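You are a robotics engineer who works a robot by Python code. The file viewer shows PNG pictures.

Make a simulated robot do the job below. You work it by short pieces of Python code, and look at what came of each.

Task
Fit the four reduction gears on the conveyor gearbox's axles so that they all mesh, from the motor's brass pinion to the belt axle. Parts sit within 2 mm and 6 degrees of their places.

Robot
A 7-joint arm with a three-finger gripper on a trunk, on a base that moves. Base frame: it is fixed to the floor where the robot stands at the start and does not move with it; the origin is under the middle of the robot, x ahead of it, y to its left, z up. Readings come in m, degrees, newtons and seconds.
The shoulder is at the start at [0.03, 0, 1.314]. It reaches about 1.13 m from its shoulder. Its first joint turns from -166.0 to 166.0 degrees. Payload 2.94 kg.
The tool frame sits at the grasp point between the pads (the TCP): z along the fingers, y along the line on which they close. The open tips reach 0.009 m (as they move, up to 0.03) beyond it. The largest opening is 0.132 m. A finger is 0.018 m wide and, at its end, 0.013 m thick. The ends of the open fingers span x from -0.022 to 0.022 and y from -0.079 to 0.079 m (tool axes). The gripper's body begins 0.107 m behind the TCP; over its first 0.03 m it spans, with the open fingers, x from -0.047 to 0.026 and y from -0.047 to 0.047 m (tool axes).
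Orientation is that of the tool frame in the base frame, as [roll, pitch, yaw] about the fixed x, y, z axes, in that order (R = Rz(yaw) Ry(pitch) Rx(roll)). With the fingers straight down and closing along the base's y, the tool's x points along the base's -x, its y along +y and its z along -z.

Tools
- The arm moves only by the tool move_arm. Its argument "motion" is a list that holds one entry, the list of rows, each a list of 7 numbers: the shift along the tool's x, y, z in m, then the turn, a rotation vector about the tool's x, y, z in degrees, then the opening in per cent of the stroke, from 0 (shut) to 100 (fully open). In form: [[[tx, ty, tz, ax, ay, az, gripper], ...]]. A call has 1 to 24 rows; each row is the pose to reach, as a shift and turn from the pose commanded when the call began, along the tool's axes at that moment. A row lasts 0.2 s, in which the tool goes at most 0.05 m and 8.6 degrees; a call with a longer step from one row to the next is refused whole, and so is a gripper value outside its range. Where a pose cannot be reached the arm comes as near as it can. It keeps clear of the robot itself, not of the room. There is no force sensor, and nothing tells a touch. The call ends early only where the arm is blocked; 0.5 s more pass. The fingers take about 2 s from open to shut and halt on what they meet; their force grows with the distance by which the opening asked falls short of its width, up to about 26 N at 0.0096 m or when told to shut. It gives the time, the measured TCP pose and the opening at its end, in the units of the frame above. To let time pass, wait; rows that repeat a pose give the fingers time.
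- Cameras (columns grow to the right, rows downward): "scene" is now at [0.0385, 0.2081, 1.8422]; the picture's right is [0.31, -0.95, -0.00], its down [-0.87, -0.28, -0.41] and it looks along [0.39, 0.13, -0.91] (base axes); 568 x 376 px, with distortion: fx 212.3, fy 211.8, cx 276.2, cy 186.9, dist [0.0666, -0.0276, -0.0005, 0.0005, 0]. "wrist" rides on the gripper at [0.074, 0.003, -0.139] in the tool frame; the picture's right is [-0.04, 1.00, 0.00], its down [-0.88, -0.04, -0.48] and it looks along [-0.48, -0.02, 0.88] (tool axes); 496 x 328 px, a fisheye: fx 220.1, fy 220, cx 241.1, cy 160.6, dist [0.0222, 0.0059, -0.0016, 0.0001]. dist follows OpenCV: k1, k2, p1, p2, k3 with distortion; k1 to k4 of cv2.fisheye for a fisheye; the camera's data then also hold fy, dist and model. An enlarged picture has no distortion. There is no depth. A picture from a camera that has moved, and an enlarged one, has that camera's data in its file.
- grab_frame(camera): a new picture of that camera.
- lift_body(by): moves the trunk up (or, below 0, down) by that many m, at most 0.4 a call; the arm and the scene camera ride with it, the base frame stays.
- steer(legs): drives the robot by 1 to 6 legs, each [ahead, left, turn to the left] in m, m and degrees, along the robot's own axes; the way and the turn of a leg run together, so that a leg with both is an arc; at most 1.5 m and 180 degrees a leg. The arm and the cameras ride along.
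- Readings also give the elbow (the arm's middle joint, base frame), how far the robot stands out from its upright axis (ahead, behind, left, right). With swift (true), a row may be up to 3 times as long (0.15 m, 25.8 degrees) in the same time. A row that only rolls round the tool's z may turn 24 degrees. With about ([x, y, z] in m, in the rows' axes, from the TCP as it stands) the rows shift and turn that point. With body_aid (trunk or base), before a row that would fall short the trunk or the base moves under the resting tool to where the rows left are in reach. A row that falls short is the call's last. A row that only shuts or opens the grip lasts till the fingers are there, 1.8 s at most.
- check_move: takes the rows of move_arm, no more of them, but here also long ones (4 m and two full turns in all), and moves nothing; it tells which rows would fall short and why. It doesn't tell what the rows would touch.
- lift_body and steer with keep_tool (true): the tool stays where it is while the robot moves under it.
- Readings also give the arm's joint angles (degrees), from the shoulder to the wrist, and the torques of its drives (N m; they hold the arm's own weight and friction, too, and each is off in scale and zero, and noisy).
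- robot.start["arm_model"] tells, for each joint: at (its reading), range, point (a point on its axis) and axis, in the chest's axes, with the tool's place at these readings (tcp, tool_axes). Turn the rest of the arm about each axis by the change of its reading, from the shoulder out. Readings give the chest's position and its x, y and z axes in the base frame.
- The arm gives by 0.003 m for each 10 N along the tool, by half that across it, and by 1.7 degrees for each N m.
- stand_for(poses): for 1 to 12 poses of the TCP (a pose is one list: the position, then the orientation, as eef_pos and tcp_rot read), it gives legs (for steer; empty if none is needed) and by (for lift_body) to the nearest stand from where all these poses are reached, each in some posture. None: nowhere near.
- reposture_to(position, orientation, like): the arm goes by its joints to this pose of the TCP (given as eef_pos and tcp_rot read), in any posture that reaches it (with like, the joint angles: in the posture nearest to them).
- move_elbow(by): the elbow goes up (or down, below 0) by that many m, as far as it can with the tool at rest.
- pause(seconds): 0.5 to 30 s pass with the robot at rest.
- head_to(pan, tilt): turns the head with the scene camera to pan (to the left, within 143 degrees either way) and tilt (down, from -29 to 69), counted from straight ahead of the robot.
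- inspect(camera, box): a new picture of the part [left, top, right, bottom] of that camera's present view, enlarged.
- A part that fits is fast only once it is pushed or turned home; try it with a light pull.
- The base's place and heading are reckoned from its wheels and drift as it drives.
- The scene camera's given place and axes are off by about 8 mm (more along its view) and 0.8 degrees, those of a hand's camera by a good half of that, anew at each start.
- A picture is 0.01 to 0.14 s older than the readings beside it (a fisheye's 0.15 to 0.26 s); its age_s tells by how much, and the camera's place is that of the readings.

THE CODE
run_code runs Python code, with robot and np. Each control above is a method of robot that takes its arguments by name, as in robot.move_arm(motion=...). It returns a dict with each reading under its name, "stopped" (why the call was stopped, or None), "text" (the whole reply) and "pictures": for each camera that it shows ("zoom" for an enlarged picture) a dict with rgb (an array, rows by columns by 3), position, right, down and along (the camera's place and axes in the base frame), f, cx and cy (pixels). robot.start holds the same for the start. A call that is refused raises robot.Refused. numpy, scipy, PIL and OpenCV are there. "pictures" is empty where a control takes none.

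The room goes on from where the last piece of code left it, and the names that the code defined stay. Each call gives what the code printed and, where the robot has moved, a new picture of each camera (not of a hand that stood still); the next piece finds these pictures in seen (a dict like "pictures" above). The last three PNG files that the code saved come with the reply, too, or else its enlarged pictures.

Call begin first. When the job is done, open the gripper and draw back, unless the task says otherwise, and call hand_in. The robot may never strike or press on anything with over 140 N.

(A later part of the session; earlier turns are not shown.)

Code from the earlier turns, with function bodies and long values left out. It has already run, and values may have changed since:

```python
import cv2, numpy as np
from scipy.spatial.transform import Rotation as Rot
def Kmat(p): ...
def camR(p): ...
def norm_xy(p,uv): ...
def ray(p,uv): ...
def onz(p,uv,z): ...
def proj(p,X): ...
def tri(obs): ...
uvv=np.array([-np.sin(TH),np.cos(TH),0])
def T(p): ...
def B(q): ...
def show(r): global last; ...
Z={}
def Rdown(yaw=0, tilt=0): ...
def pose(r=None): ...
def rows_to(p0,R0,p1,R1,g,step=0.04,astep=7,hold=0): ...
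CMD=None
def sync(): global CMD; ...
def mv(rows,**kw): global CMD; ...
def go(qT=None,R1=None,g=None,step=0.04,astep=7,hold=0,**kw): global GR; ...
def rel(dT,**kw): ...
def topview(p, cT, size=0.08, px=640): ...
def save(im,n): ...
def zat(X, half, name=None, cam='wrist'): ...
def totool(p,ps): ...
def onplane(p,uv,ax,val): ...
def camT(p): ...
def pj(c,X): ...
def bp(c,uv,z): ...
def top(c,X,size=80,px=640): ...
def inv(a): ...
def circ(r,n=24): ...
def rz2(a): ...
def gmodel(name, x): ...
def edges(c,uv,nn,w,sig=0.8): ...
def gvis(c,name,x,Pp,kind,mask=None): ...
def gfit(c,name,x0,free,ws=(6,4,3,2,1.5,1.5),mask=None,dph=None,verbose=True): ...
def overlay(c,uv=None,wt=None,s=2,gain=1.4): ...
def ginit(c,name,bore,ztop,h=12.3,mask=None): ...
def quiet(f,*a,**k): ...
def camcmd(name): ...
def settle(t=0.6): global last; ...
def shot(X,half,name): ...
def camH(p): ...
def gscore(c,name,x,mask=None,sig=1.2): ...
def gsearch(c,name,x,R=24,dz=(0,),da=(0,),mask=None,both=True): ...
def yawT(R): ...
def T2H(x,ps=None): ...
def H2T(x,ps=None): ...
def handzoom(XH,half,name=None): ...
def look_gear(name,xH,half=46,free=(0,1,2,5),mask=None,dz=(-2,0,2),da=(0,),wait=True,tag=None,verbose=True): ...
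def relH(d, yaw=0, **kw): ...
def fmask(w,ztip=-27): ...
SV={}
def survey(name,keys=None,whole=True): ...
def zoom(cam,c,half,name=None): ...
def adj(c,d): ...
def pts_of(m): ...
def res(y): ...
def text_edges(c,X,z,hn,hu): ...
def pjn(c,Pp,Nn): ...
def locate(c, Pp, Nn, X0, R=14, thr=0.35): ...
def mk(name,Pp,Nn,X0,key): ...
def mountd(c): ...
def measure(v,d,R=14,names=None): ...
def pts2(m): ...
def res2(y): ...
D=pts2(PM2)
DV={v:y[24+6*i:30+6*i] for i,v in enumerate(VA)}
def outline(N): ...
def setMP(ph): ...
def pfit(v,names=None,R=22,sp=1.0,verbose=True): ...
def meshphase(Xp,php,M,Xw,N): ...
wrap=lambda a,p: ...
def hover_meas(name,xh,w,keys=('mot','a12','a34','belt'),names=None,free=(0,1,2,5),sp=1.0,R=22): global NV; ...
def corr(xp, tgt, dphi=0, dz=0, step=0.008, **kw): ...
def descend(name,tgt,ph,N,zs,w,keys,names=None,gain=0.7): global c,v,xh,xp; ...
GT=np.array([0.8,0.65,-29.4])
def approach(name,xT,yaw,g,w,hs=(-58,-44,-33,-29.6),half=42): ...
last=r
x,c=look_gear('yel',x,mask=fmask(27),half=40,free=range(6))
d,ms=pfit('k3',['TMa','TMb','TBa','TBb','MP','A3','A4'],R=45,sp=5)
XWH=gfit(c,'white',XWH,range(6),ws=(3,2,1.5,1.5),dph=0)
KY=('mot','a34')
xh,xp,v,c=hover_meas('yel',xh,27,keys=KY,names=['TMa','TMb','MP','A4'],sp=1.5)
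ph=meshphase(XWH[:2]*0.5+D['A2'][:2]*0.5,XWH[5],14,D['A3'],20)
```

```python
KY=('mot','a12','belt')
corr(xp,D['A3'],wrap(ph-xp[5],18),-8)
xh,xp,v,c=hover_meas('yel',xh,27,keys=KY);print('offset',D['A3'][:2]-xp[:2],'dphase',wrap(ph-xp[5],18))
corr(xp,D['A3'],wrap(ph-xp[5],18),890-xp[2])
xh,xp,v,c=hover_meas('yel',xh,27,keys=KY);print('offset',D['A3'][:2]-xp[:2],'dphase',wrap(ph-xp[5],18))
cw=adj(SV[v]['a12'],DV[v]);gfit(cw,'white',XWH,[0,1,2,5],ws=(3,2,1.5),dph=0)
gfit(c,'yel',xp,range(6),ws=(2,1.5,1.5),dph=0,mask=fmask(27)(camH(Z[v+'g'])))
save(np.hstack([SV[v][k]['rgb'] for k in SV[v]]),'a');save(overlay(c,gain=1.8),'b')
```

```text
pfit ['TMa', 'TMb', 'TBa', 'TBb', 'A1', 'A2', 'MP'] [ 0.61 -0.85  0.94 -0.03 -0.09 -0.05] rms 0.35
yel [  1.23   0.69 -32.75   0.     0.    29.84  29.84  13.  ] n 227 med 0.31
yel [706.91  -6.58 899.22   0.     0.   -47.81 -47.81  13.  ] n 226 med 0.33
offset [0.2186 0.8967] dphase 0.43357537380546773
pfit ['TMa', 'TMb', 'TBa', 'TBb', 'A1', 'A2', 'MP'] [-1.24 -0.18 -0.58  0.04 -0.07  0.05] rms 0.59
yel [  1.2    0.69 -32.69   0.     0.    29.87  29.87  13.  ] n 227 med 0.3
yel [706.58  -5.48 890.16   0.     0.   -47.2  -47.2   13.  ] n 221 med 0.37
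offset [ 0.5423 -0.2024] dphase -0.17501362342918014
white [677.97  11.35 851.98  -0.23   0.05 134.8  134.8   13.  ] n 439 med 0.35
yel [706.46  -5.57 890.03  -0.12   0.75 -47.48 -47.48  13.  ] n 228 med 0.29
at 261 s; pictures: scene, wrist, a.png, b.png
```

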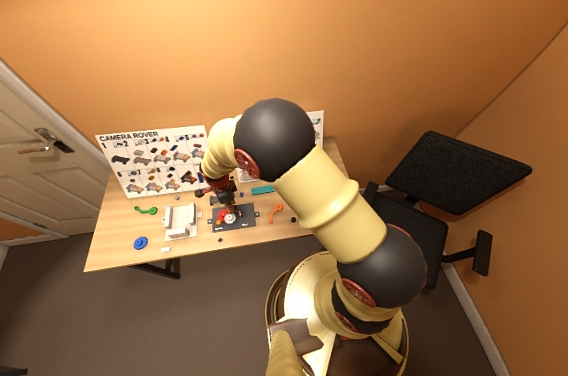

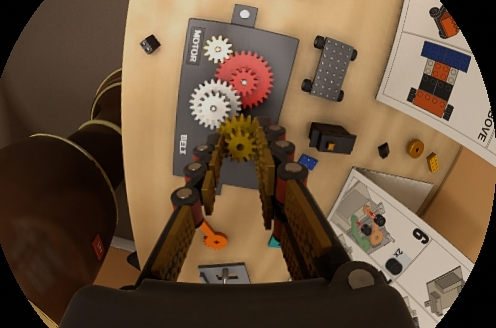

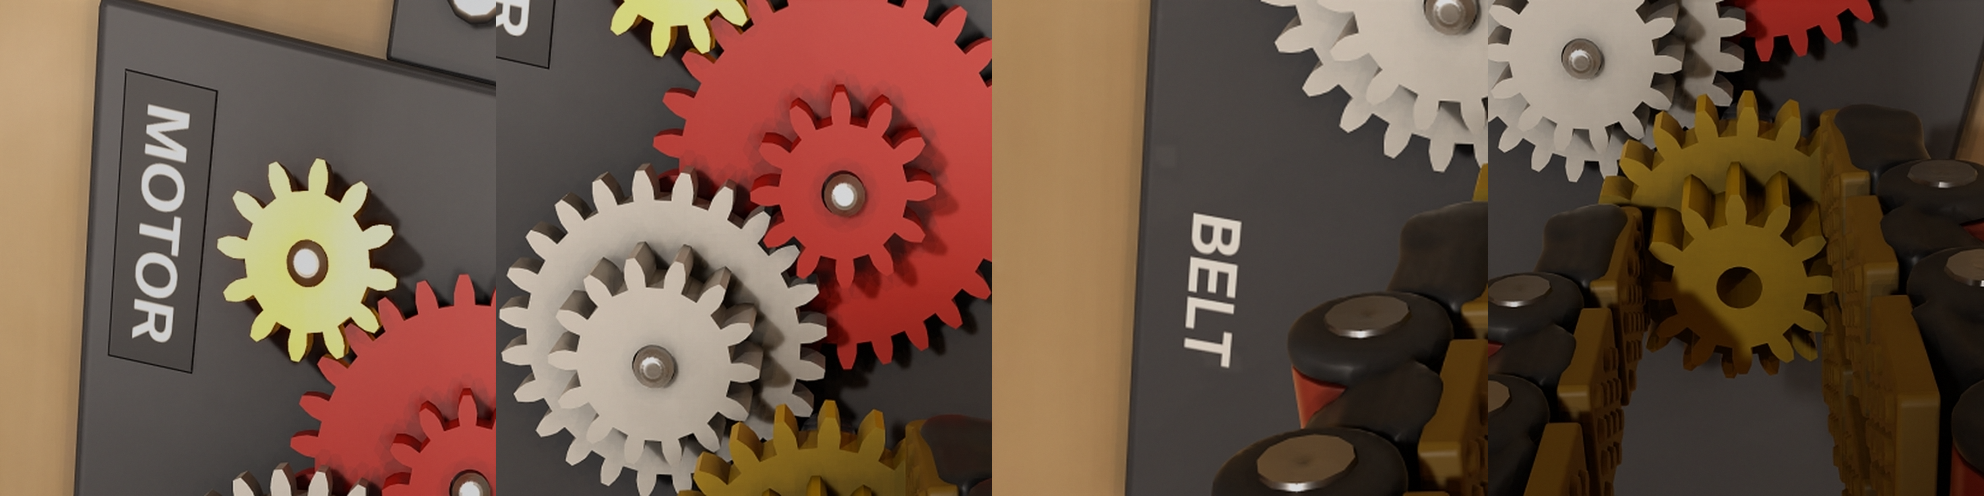

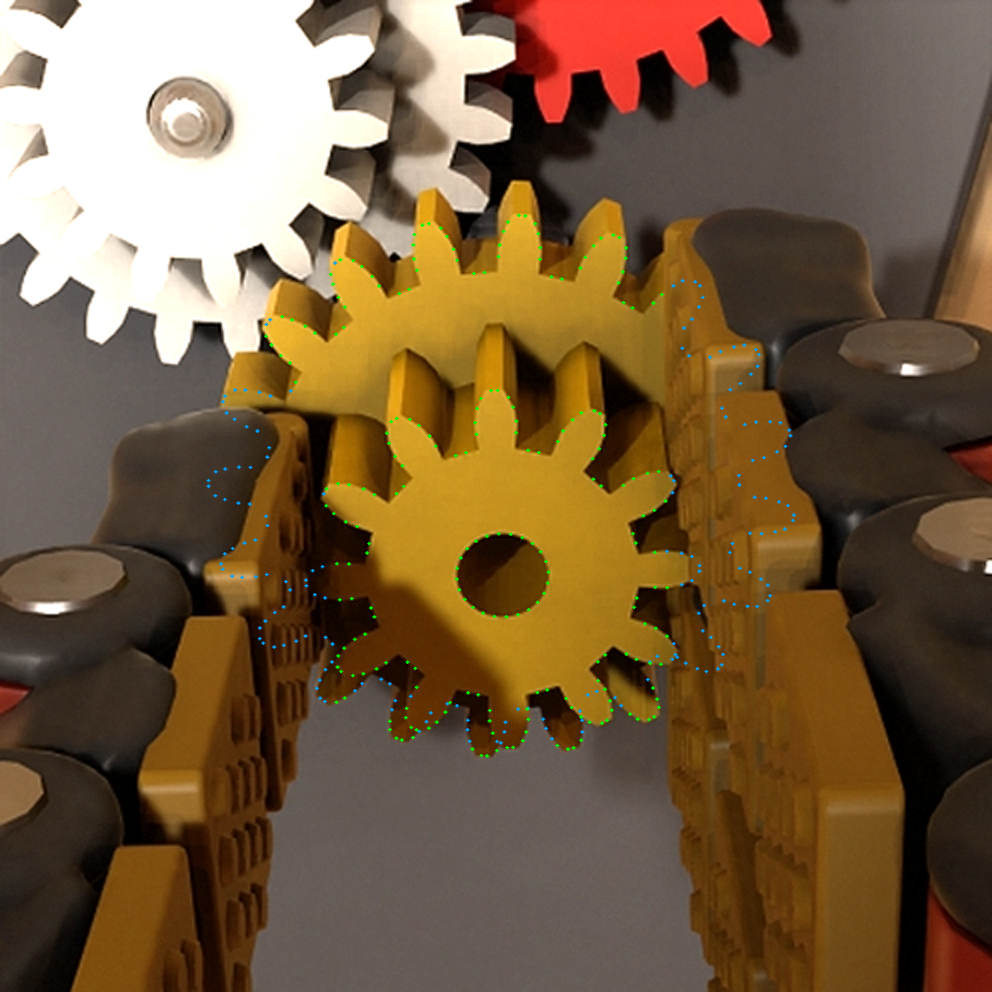

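```python
quiet(go,None,Rot.from_rotvec(-0.5*uvv,degrees=True)*CMD[1])
xh,xp,v,c=hover_meas('yel',xh,27,keys=KY);print('offset',D['A3'][:2]-xp[:2])
ok=descend('yel',D['A3'],ph,20,[888.5,887,885,883,880,877,874],27,KY)
if ok: ok=descend('yel',D['A3'],ph,20,[871.5,869.5,867,864.5,863,861.5],27,KY,gain=0.4)
save(np.hstack([SV[v][k]['rgb'] for k in SV[v]]),'a')
```

```text
pfit ['TMa', 'TMb', 'TBa', 'TBb', 'A1', 'A2', 'MP'] [ 0.78 -0.99  0.17 -0.02 -0.09 -0.05] rms 0.28
yel [  1.21   0.69 -32.7    0.     0.    29.86  29.86  13.  ] n 228 med 0.31
yel [707.47  -5.68 890.05   0.     0.   -47.43 -47.43  13.  ] n 227 med 0.32
offset [-0.342 -0.007]
z 888.5 got 888.45 off [0.18 0.6 ] dph 0.00 inhand [  1.21   0.69 -32.7   29.86] tq [-27.93, -20.7, -8.93] cmdz 921.23
z 887.0 got 887.69 off [0.4  0.48] dph 0.03 inhand [  1.2    0.69 -32.68  29.85] tq [-26.52, -20.54, -9.07] cmdz 919.78
z 885.0 got 885.17 off [-0.16  0.09] dph 0.05 inhand [  1.18   0.7  -32.63  29.85] tq [-26.42, -20.21, -8.61] cmdz 917.09
z 883.0 got 883.22 off [-0.13  0.05] dph 0.03 inhand [  1.17   0.7  -32.61  29.86] tq [-25.93, -20.48, -9.39] cmdz 914.92
z 880.0 got 878.99 off [-0.27  0.09] dph 0.05 inhand [  1.18   0.7  -32.63  29.85] tq [-27.9, -20.72, -8.84] cmdz 911.7
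z 877.0 got 877.67 off [-0.21  0.16] dph 0.07 inhand [  1.18   0.69 -32.64  29.84] tq [-27.44, -20.54, -8.34] cmdz 909.71
z 874.0 got 874.11 off [-0.07  0.19] dph 0.11 inhand [  1.16   0.71 -32.59  29.84] tq [-26.8, -19.12, -8.23] cmdz 906.04
z 871.5 got 871.43 off [0.04 0.24] dph 0.13 inhand [  1.18   0.71 -32.63  29.84] tq [-26.57, -20.07, -8.27] cmdz 903.44
z 869.5 got 869.63 off [0.   0.18] dph 0.08 inhand [  1.17   0.7  -32.61  29.84] tq [-27.73, -20.53, -8.13] cmdz 901.51
z 867.0 got 867.23 off [-0.17  0.16] dph 0.04 inhand [  1.18   0.7  -32.63  29.84] tq [-26.65, -20.71, -8.19] cmdz 898.88
z 864.5 got 864.58 off [-0.03  0.07] dph 0.09 inhand [  1.15   0.71 -32.54  29.86] tq [-27.2, -19.44, -9.26] cmdz 896.14
z 863.0 got 863.36 off [-0.07  0.08] dph 0.06 inhand [  1.14   0.71 -32.52  29.86] tq [-27.02, -19.72, -8.58] cmdz 894.56
z 861.5 got 862.71 off [-0.04  0.11] dph -0.30 inhand [  1.12   0.71 -32.45  29.87] tq [-23.68, -18.8, -8.59] cmdz 892.7
halt
at 278 s; pictures: scene, wrist, a.png
```

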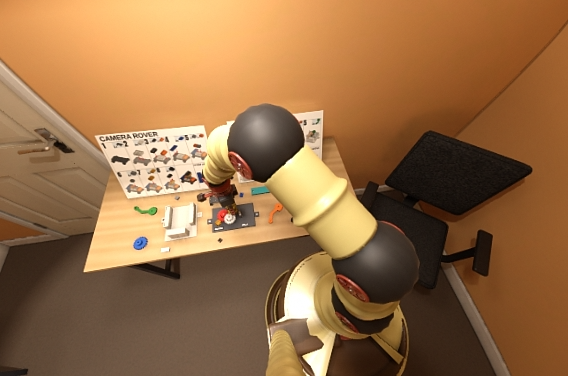

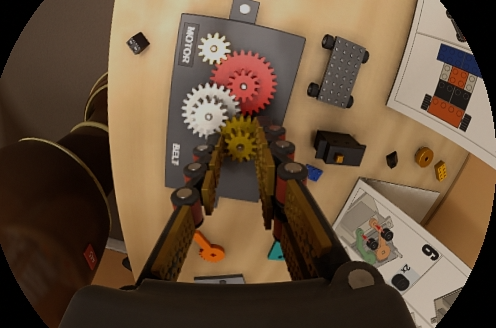

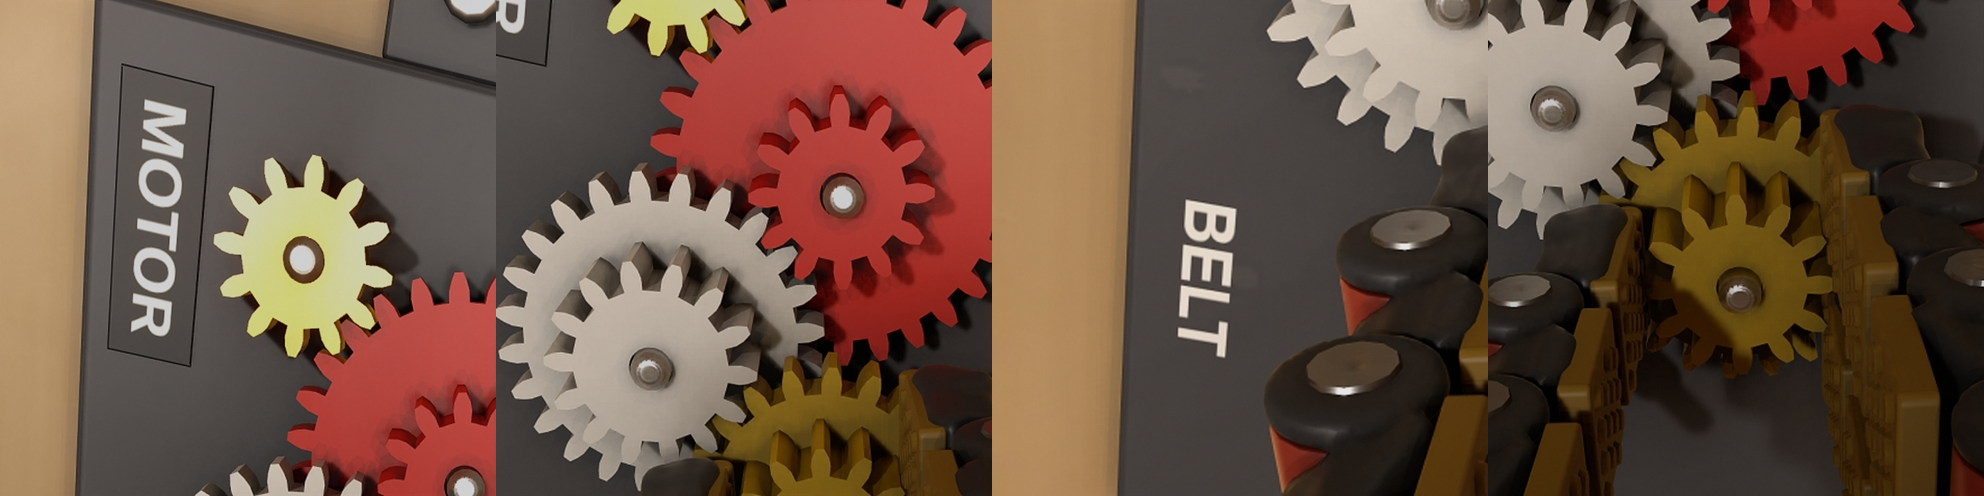

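```python
quiet(rel,[0,0,0.0018])
r=mv([[0,0,0,0,0,0,27]]*3);GR=27
quiet(rel,[0,0,0.02],step=0.005);quiet(rel,[0,0,0.04],step=0.02)
quiet(go,[0.76,0.0,0.96],Rdown(0),g=60,astep=7)
o=survey('k4');d,ms=pfit('k4',['TMa','TMb','TBa','TBb','MP','A1','A2','A3','A4'])
c=adj(camT(zat(B([0.692,0.005,0.855]),56)),d)
XYE=gfit(c,'yel',gsearch(c,'yel',xp,R=8),range(6),ws=(3,2,1.5,1.5),dph=0);im1=overlay(c,gain=1)
gfit(c,'white',XWH,[0,1,2,5],ws=(3,2,1.5,1.5),dph=0)
save(im1,'a')
X,e=tri([(Z['blue1'],(300,307)),(Z['blue2'],(320.5,300))]);print('blue',T(X),e)
rows=rows_to(*CMD,B([0.635,0.375,0.96]),Rdown(0),GR,step=0.05)+rows_to(*CMD,B([0.635,0.375,0.857]),Rdown(0),GR,step=1)
print(robot.check_move(motion=[rows])['text'])
```

```text
t 279.9 stop None pos [0.6162, 0.3423, 0.8943] T [ 0.7049 -0.0043  0.8943] rot [179.6, 0.3, 132.5] w 0.0355
   meas-cmd mm (T) [-0.9902  2.2223 -0.1999] deg [-0.2007 -0.0641  0.151 ]
pfit ['TMa', 'TMb', 'TBa', 'TBb', 'A1', 'A2', 'A3', 'A4', 'MP'] [-0.58 -0.9  -0.12 -0.11  0.11 -0.09] rms 0.62
yel [707.12  -5.7  863.32  -0.12   0.14 -46.59 -46.59  13.  ] n 405 med 0.21
white [677.97  11.42 852.22  -0.23   0.05 134.74 134.74  13.  ] n 446 med 0.23
blue [0.643  0.3894 0.8406] [6.88322881277795e-05, 6.88322881279204e-05]
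every row is in reach
at 286 s; pictures: scene, wrist, a.png
```

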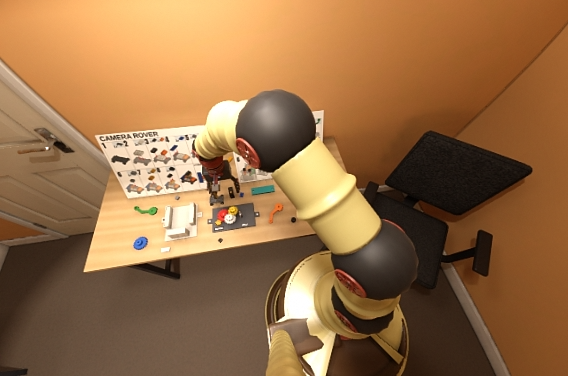

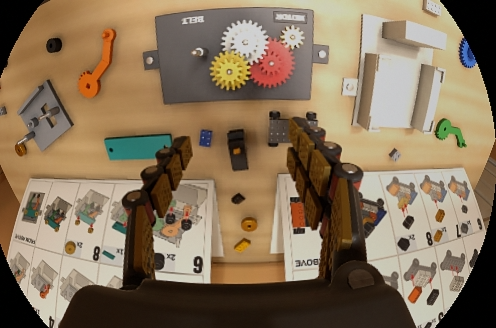

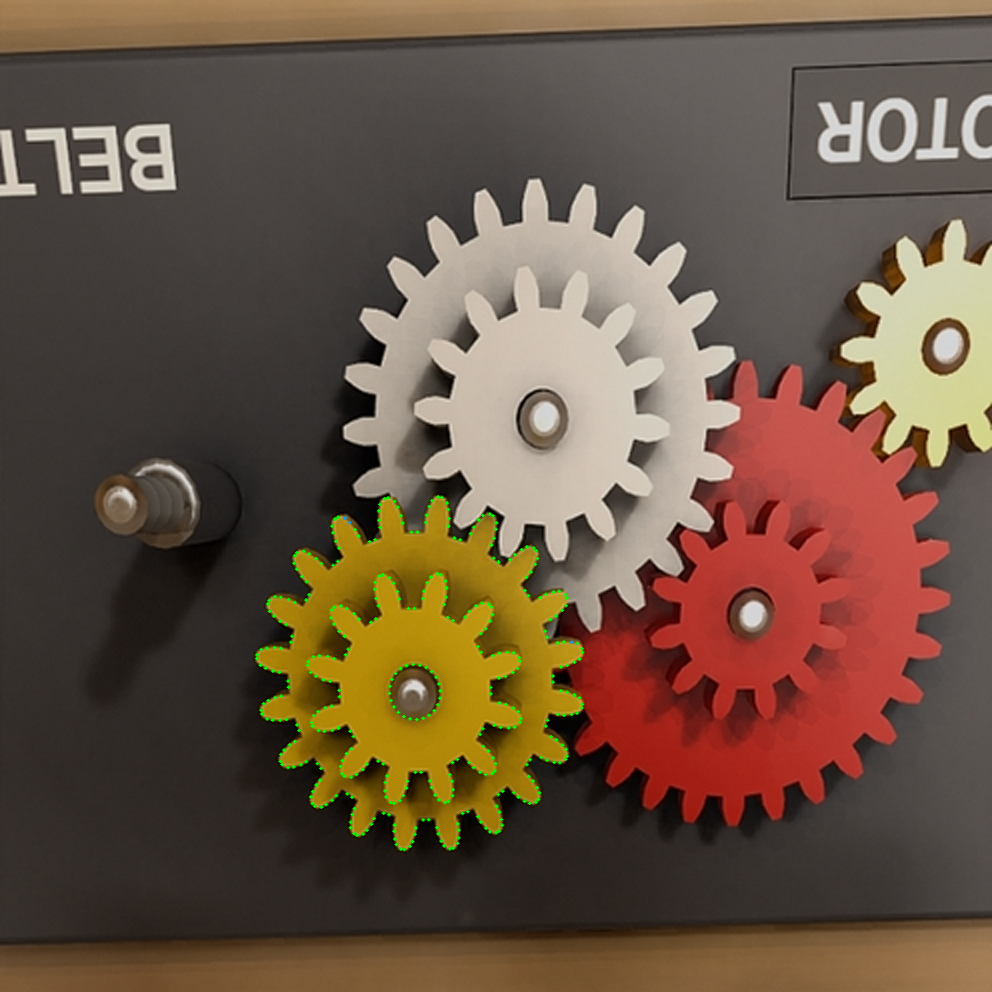

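```python
quiet(go,[0.68,0.0,1.0],g=45)
r=robot.steer(legs=[[-0.03,0.2,0]]);print(r['stopped'],r['robot x, y, heading']);last=r
ps=[]
for i in range(4): settle(0.5);ps.append(pose())
CMD=(np.mean([p[0] for p in ps],0),Rot.concatenate([p[1] for p in ps]).mean());print([T(p[0]) for p in ps])
quiet(go,[0.643,0.389,1.0],Rdown(0));quiet(go,[0.643,0.389,0.93],step=0.03);settle();print(last['joint angles'])
c=camT(zat(B([0.643,0.389,0.833]),36))
save(np.clip(top(c,[643,389,829.2],70,980)*1.3,0,255).astype(np.uint8),'b')
HUB=11.
x=np.r_[643,389,829.2,0,0,0,0,12.]
x=gsearch(c,'blue',x,R=40,da=np.arange(0,13.85,1.15))
xb=gfit(c,'blue',x,[0,1,2,5,7],ws=(4,3,2,1.5))
save(overlay(c,gain=1.3),'a')
```

```text
None [0.258, 0.0068, 29.7]
[array([0.6489, 0.202 , 0.9993]), array([0.6489, 0.2018, 0.9993]), array([0.6489, 0.202 , 0.9993]), array([0.6489, 0.202 , 0.9993])]
[-53.0, 28.2, 30.5, 77.4, 0.1, 43.7, 53.0]
blue [643.73 391.03 828.47   0.     0.     2.52   2.3   11.38] n 342 med 0.33
at 294 s; pictures: scene, wrist, b.png, a.png
```

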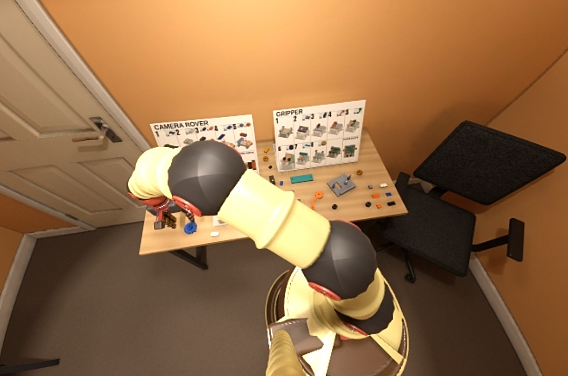

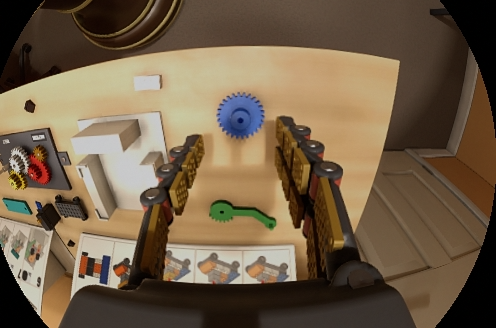

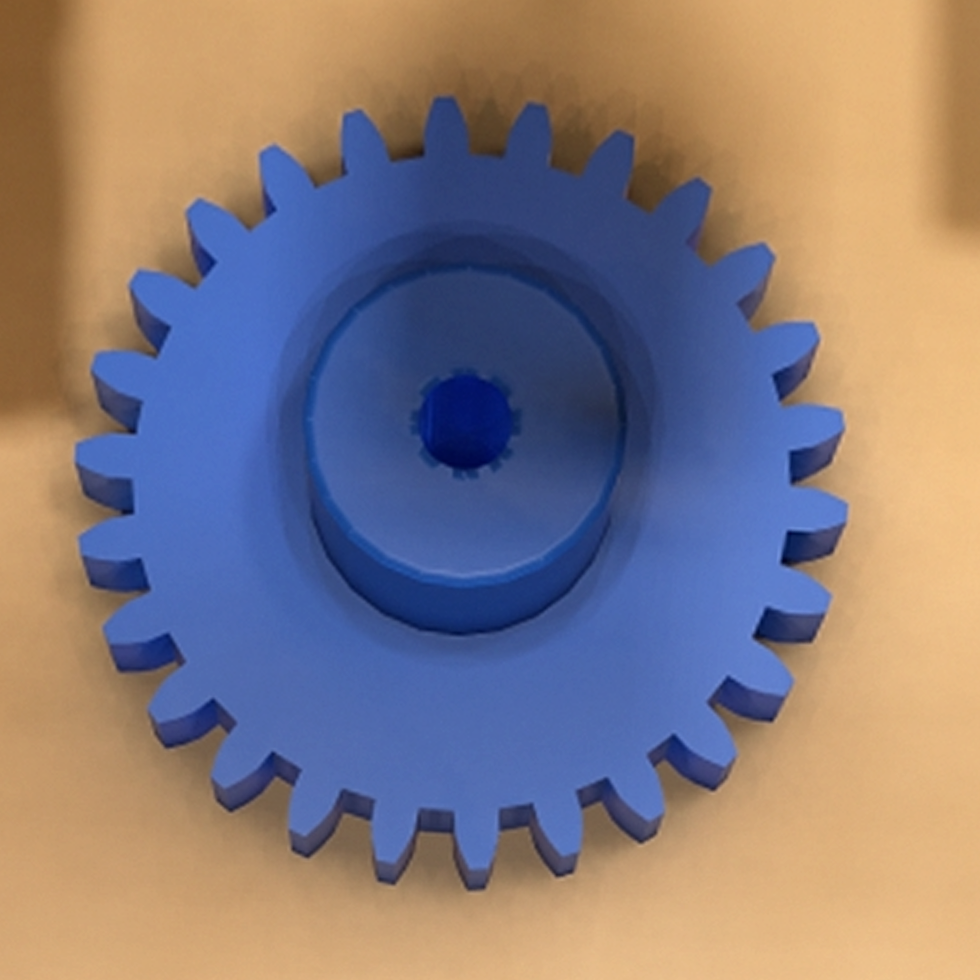

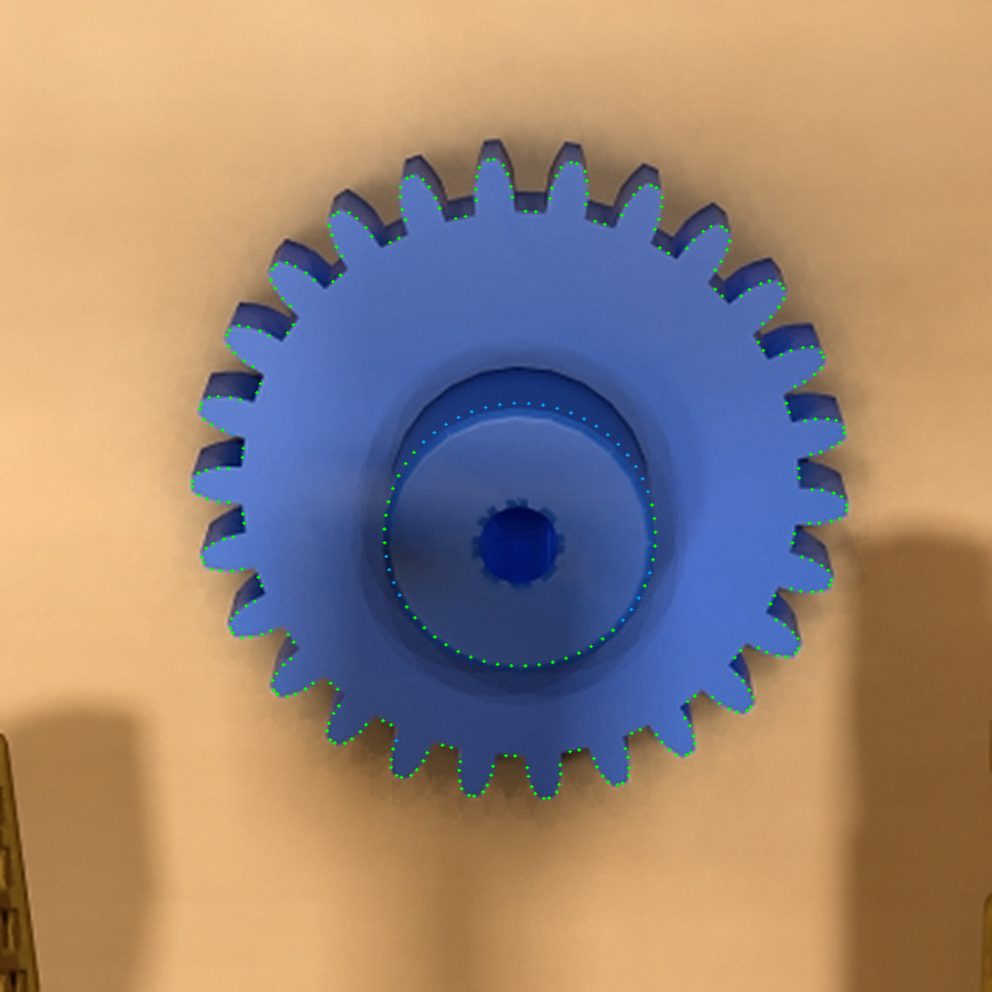

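```python
xb[7]=11.8;xb[6]=xb[5];GT[1]=0.5
x,c=approach('blue',xb,2.5,24,32,hs=(-58,-44,-35,-31),half=46)
r=mv([[0,0,0,0,0,0,19]]);r=mv([[0,0,0,0,0,0,6]]*4);GR=6
x,c=look_gear('blue',x,mask=fmask(22),free=range(6))
quiet(rel,[0,0,0.02],step=0.007)
x,c=look_gear('blue',x,mask=fmask(22),free=range(6));xh=x;print(last['gripper_width'])
save(overlay(c,gain=1.3),'a')
```

```text
seen [  -0.15   -1.69 -101.23   -0.29] move [ -0.95  -2.19 -43.23]
seen [  0.86  -0.04 -57.27  -0.27] move [  0.06  -0.54 -13.27]
seen [  0.7    0.31 -44.05  -0.24] move [-0.1  -0.19 -9.05]
seen [  1.41   0.87 -34.49  -0.26] move [ 0.61  0.37 -3.49]
blue [  0.62   0.57 -30.85   0.     0.    -0.24  -0.24  11.8 ] n 191 med 0.38
t 304.1 stop None pos [0.3676, 0.6553, 0.8601] T [0.6419 0.3905 0.8601] rot [-179.5, 0.2, -147.9] w 0.0254
   meas-cmd mm (T) [-1.5211  1.9867 -0.8611] deg [-0.318  -0.4346  0.1991]
t 305.7 stop None pos [0.3679, 0.6545, 0.8606] T [0.6418 0.3896 0.8606] rot [-180.0, 0.3, -147.9] w 0.0203
   meas-cmd mm (T) [-1.6524  1.1425 -0.3611] deg [ 0.159  -0.2544  0.2   ]
blue [ -0.25   0.66 -31.11  -0.04   0.28   0.11   0.11  11.8 ] n 155 med 0.37
blue [ -0.19   0.66 -31.13   0.31   0.49   0.1    0.1   11.8 ] n 157 med 0.37
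0.0203
at 308 s; pictures: scene, wrist, a.png
```

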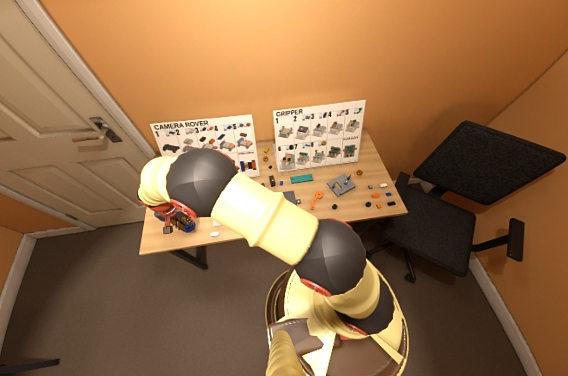

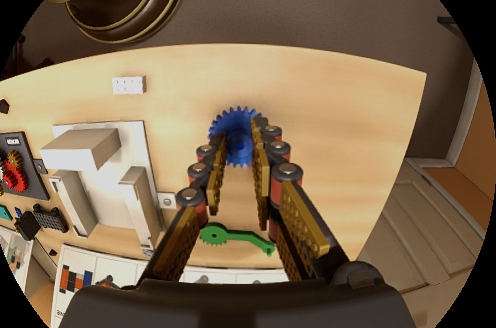

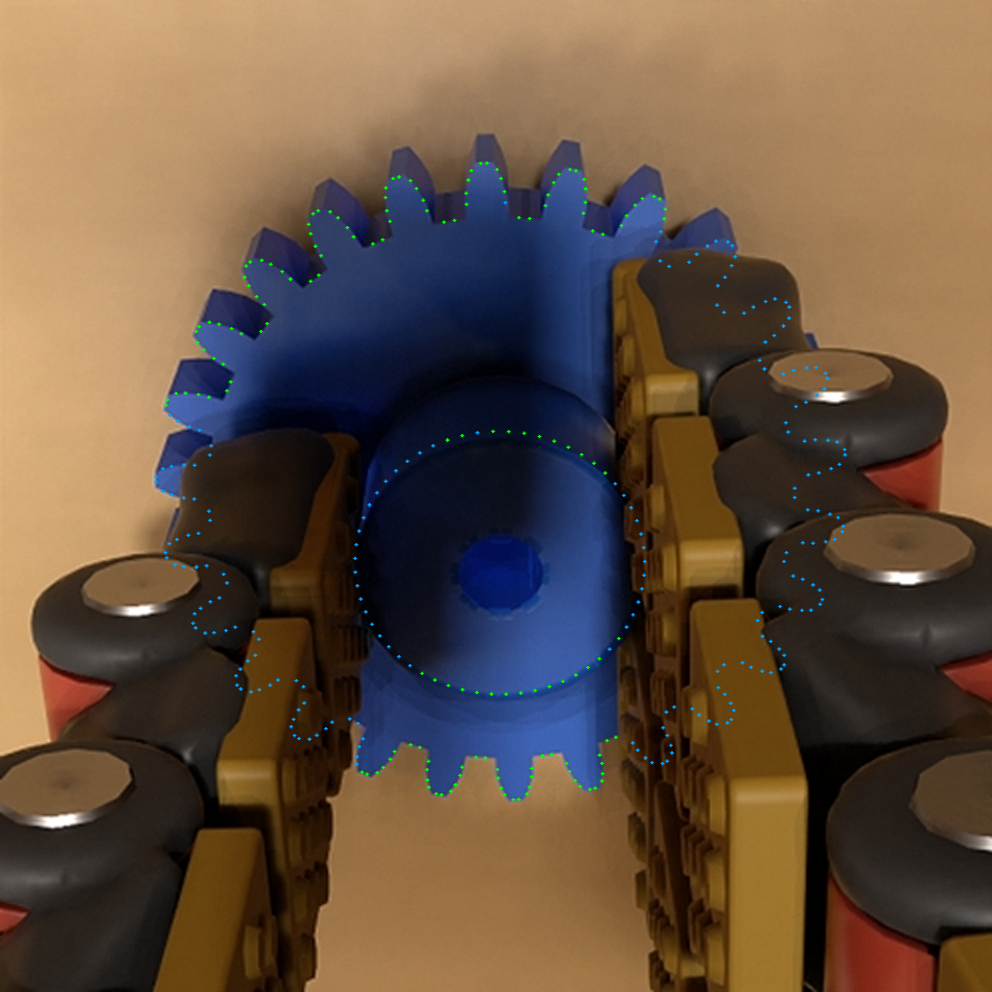

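```python
quiet(go,[0.643,0.389,0.98],step=0.025)
quiet(go,[0.70,0.05,0.98],Rdown(0),step=0.03)
quiet(go,[0.76,0.0,0.96],step=0.03)
ALL=['TMa','TMb','TBa','TBb','MP','A1','A2','A3','A4']
o=survey('k5');d,ms=pfit('k5',ALL,R=45,sp=5)
PRI=d[:3]-mountd(o['mot'])[:3];print(PRI)
c=adj(camT(zat(B([0.692,0.005,0.855]),56)),d)
XYE=gfit(c,'yel',XYE,[0,1,2,5],ws=(3,2,1.5,1.5),dph=0)
quiet(go,[0.685,-0.0365,0.96],Rdown(-115),step=0.02,astep=5);print(last['joint angles'])
quiet(go,[0.685,-0.0365,0.945],step=0.02)
xh[3:5]=0
KB=('mot','a12','a34','belt')
xh,xp,v,c=hover_meas('blue',xh,22,keys=KB,sp=1.5,R=30)
ph=meshphase(D['A3'],XYE[5],12,D['A4'],26)
print('offset',D['A4'][:2]-xp[:2],'dphase',wrap(ph-xp[5],360/26))
save(np.hstack([SV[v][k]['rgb'] for k in SV[v] if k!='a34']),'a')
```

```text
pfit ['TMa', 'TMb', 'TBa', 'TBb', 'A1', 'A2', 'A3', 'A4', 'MP'] [-0.35 -3.08  1.18 -0.02  0.21  0.1 ] rms 0.64
[-0.3478 -1.7848  0.7813]
yel [707.05  -5.76 862.8   -0.12   0.14 -46.59 -46.59  13.  ] n 401 med 0.21
[-11.6, 0.9, 39.5, 107.9, -0.2, 31.5, 126.8]
pfit ['TMa', 'TMb', 'A1', 'A2', 'A3', 'MP'] [-0.76  0.57 -2.27 -0.05 -0.06  0.05] rms 0.47
blue [ -0.05   0.65 -31.46   0.     0.     0.08   0.08  11.8 ] n 150 med 0.4
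blue [ 687.48  -35.31  913.91    0.      0.   -114.56 -114.56   11.8 ] n 146 med 0.35
offset [-2.5808 -1.1713] dphase 0.6288456064103336
at 322 s; pictures: scene, wrist, a.png
```

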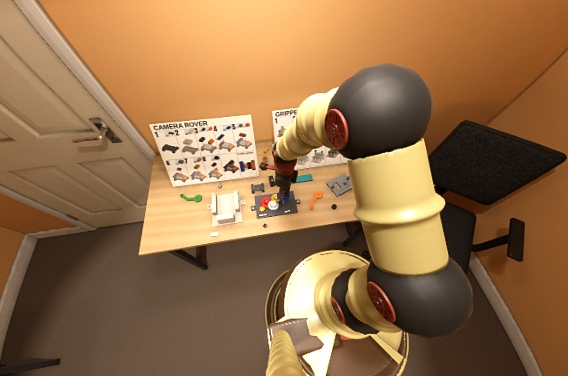

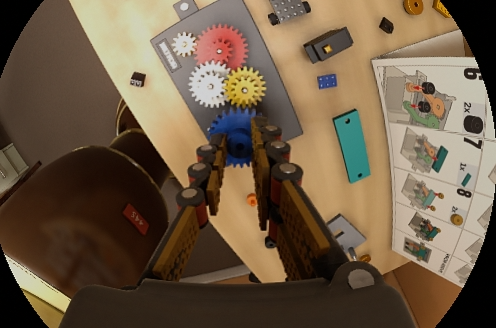

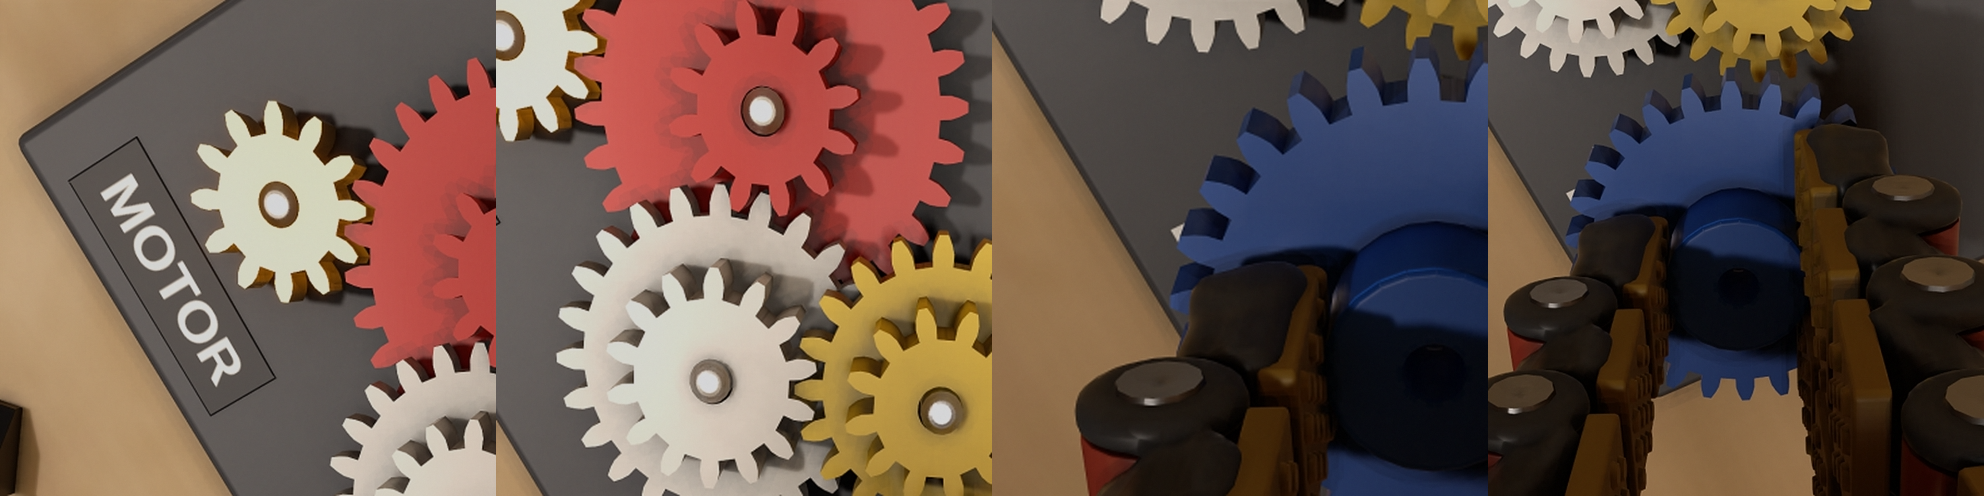

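```python
KB=('mot','a12','a34');PRI[2]=-0.3
corr(xp,D['A4'],wrap(ph-xp[5],360/26),-8)
xh,xp,v,c=hover_meas('blue',xh,22,keys=KB);print('offset',D['A4'][:2]-xp[:2],'dphase',wrap(ph-xp[5],360/26))
gfit(c,'blue',xp,range(6),ws=(2,1.5,1.5),dph=0,mask=fmask(22)(camH(Z[v+'g'])))
ok=descend('blue',D['A4'],ph,26,[902,900,898.3,896.3,894,891,888,885],22,KB)
save(np.hstack([SV[v][k]['rgb'] for k in SV[v]]),'a')
```

```text
pfit ['TMa', 'TMb', 'A1', 'A2', 'A3', 'MP'] [-1.24  0.35 -0.72 -0.09  0.02  0.09] rms 0.55
blue [ -0.02   0.64 -31.56   0.     0.     0.09   0.09  11.8 ] n 147 med 0.36
blue [ 685.28  -36.75  905.58    0.      0.   -114.06 -114.06   11.8 ] n 146 med 0.33
offset [-0.3854  0.2658] dphase 0.1286305522108755
blue [ 685.35  -36.66  905.83    0.5     0.42 -114.12 -114.12   11.8 ] n 149 med 0.31
z 902.0 got 902.92 off [0.1  0.02] dph 0.16 inhand [ -0.05   0.63 -31.46   0.07] tq [-22.6, -18.96, -8.28] cmdz 933.42
halt
at 325 s; pictures: scene, wrist, a.png
```

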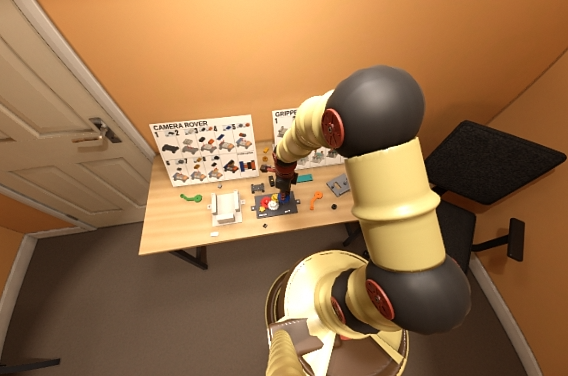

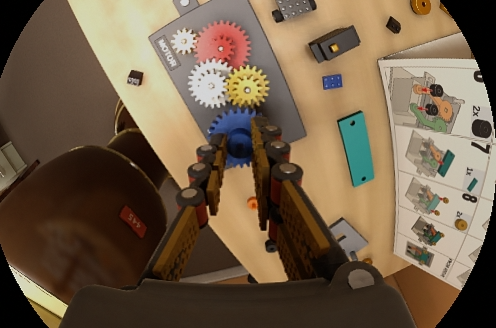

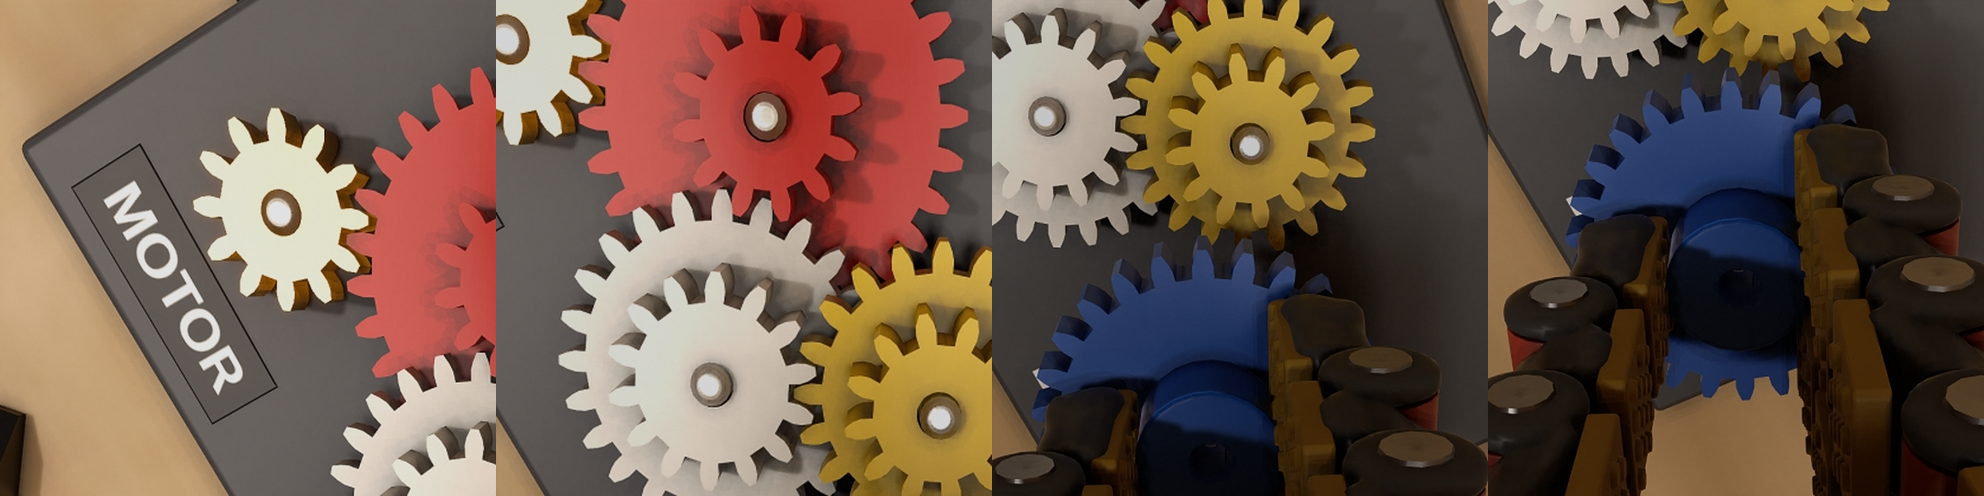

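```python
ok=descend('blue',D['A4'],ph,26,[900,898.3,896.3,894,891,888,885],22,KB)
save(np.hstack([SV[v][k]['rgb'] for k in SV[v]]),'a')
```

```text
z 900.0 got 900.08 off [-0.28  0.03] dph 0.16 inhand [ -0.04   0.64 -31.51   0.1 ] tq [-21.23, -18.17, -9.29] cmdz 930.5
z 898.3 got 898.25 off [-0.07 -0.24] dph -0.36 inhand [ -0.05   0.65 -31.47   0.11] tq [-22.4, -19.07, -9.17] cmdz 928.72
z 896.3 got 896.49 off [0.19 0.03] dph -0.36 inhand [ -0.05   0.64 -31.44   0.08] tq [-22.19, -19.75, -7.71] cmdz 926.77
z 894.0 got 893.58 off [0.12 0.11] dph 0.17 inhand [ -0.03   0.64 -31.46   0.04] tq [-22.0, -19.8, -7.71] cmdz 924.28
z 891.0 got 891.67 off [0.25 0.15] dph 0.16 inhand [ -0.07   0.65 -31.43   0.08] tq [-22.1, -17.53, -6.5] cmdz 921.69
z 888.0 got 888.06 off [0.2  0.11] dph 0.16 inhand [ -0.05   0.65 -31.4    0.07] tq [-22.19, -19.31, -7.83] cmdz 918.02
z 885.0 got 884.55 off [0.21 0.12] dph 0.15 inhand [ -0.09   0.66 -31.35   0.07] tq [-22.13, -17.92, -7.69] cmdz 914.96
at 334 s; pictures: scene, wrist, a.png
```

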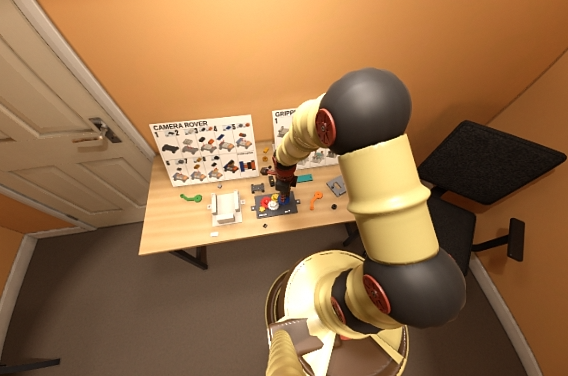

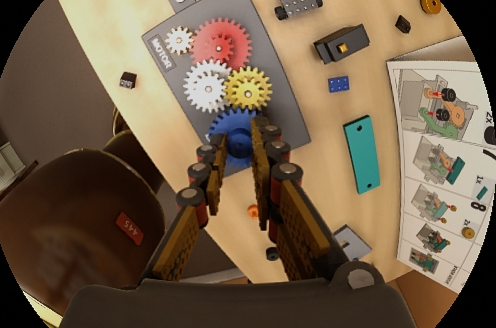

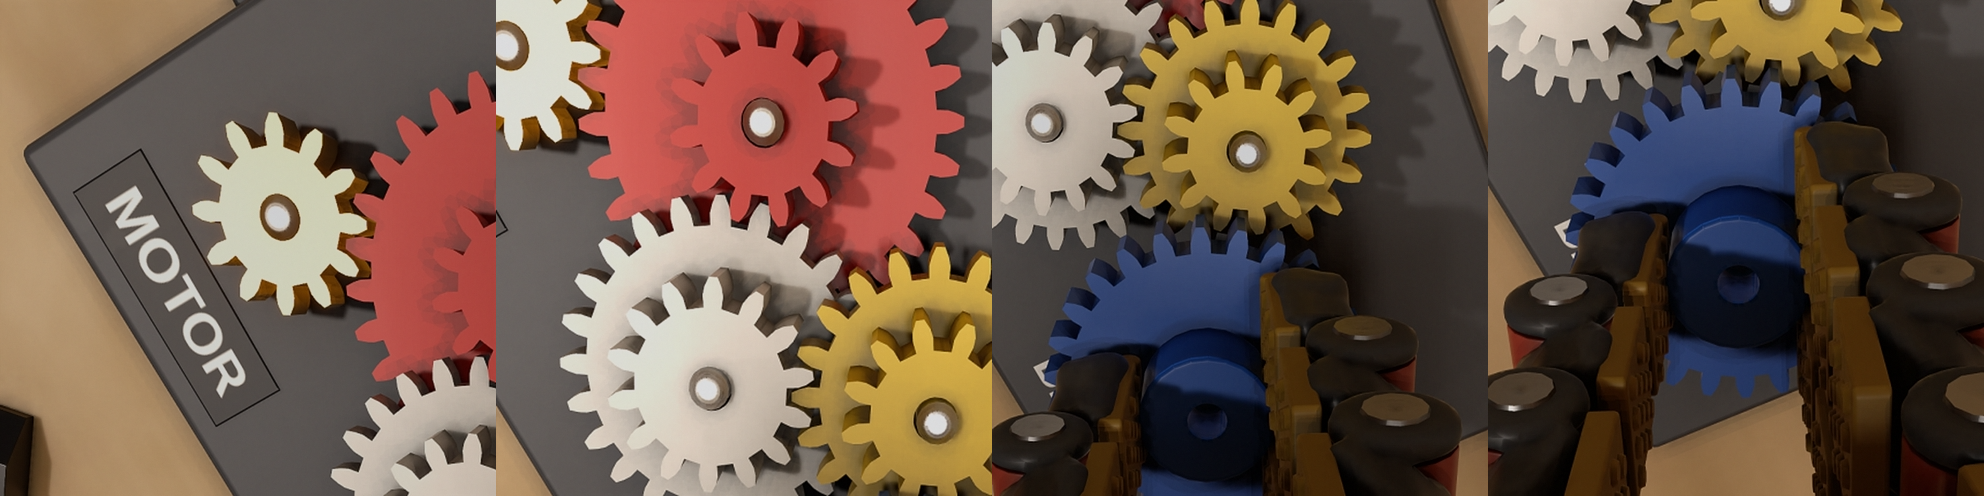

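```python
ok=descend('blue',D['A4'],ph,26,[882.5,880.5,878,875.5,874.1,872.5],22,KB,gain=0.3)
save(np.hstack([SV[v][k]['rgb'] for k in SV[v]]),'a')
```

```text
z 882.5 got 882.85 off [0.19 0.15] dph 0.15 inhand [ -0.06   0.66 -31.36   0.06] tq [-22.88, -18.23, -7.26] cmdz 912.91
z 880.5 got 880.10 off [0.23 0.1 ] dph 0.15 inhand [ -0.09   0.65 -31.37   0.07] tq [-22.68, -18.9, -7.29] cmdz 910.56
z 878.0 got 877.72 off [0.26 0.12] dph -0.22 inhand [ -0.06   0.66 -31.38   0.08] tq [-23.24, -18.64, -7.64] cmdz 908.47
z 875.5 got 875.88 off [0.31 0.09] dph -0.23 inhand [ -0.09   0.66 -31.34   0.07] tq [-22.76, -18.65, -7.61] cmdz 906.25
z 874.1 got 873.88 off [0.21 0.03] dph -0.21 inhand [ -0.05   0.66 -31.4    0.07] tq [-22.54, -18.47, -7.38] cmdz 904.46
z 872.5 got 873.51 off [ 0.13 -0.02] dph -0.12 inhand [ -0.06   0.66 -31.37   0.05] tq [-21.84, -17.62, -6.37] cmdz 903.08
halt
at 342 s; pictures: scene, wrist, a.png
```

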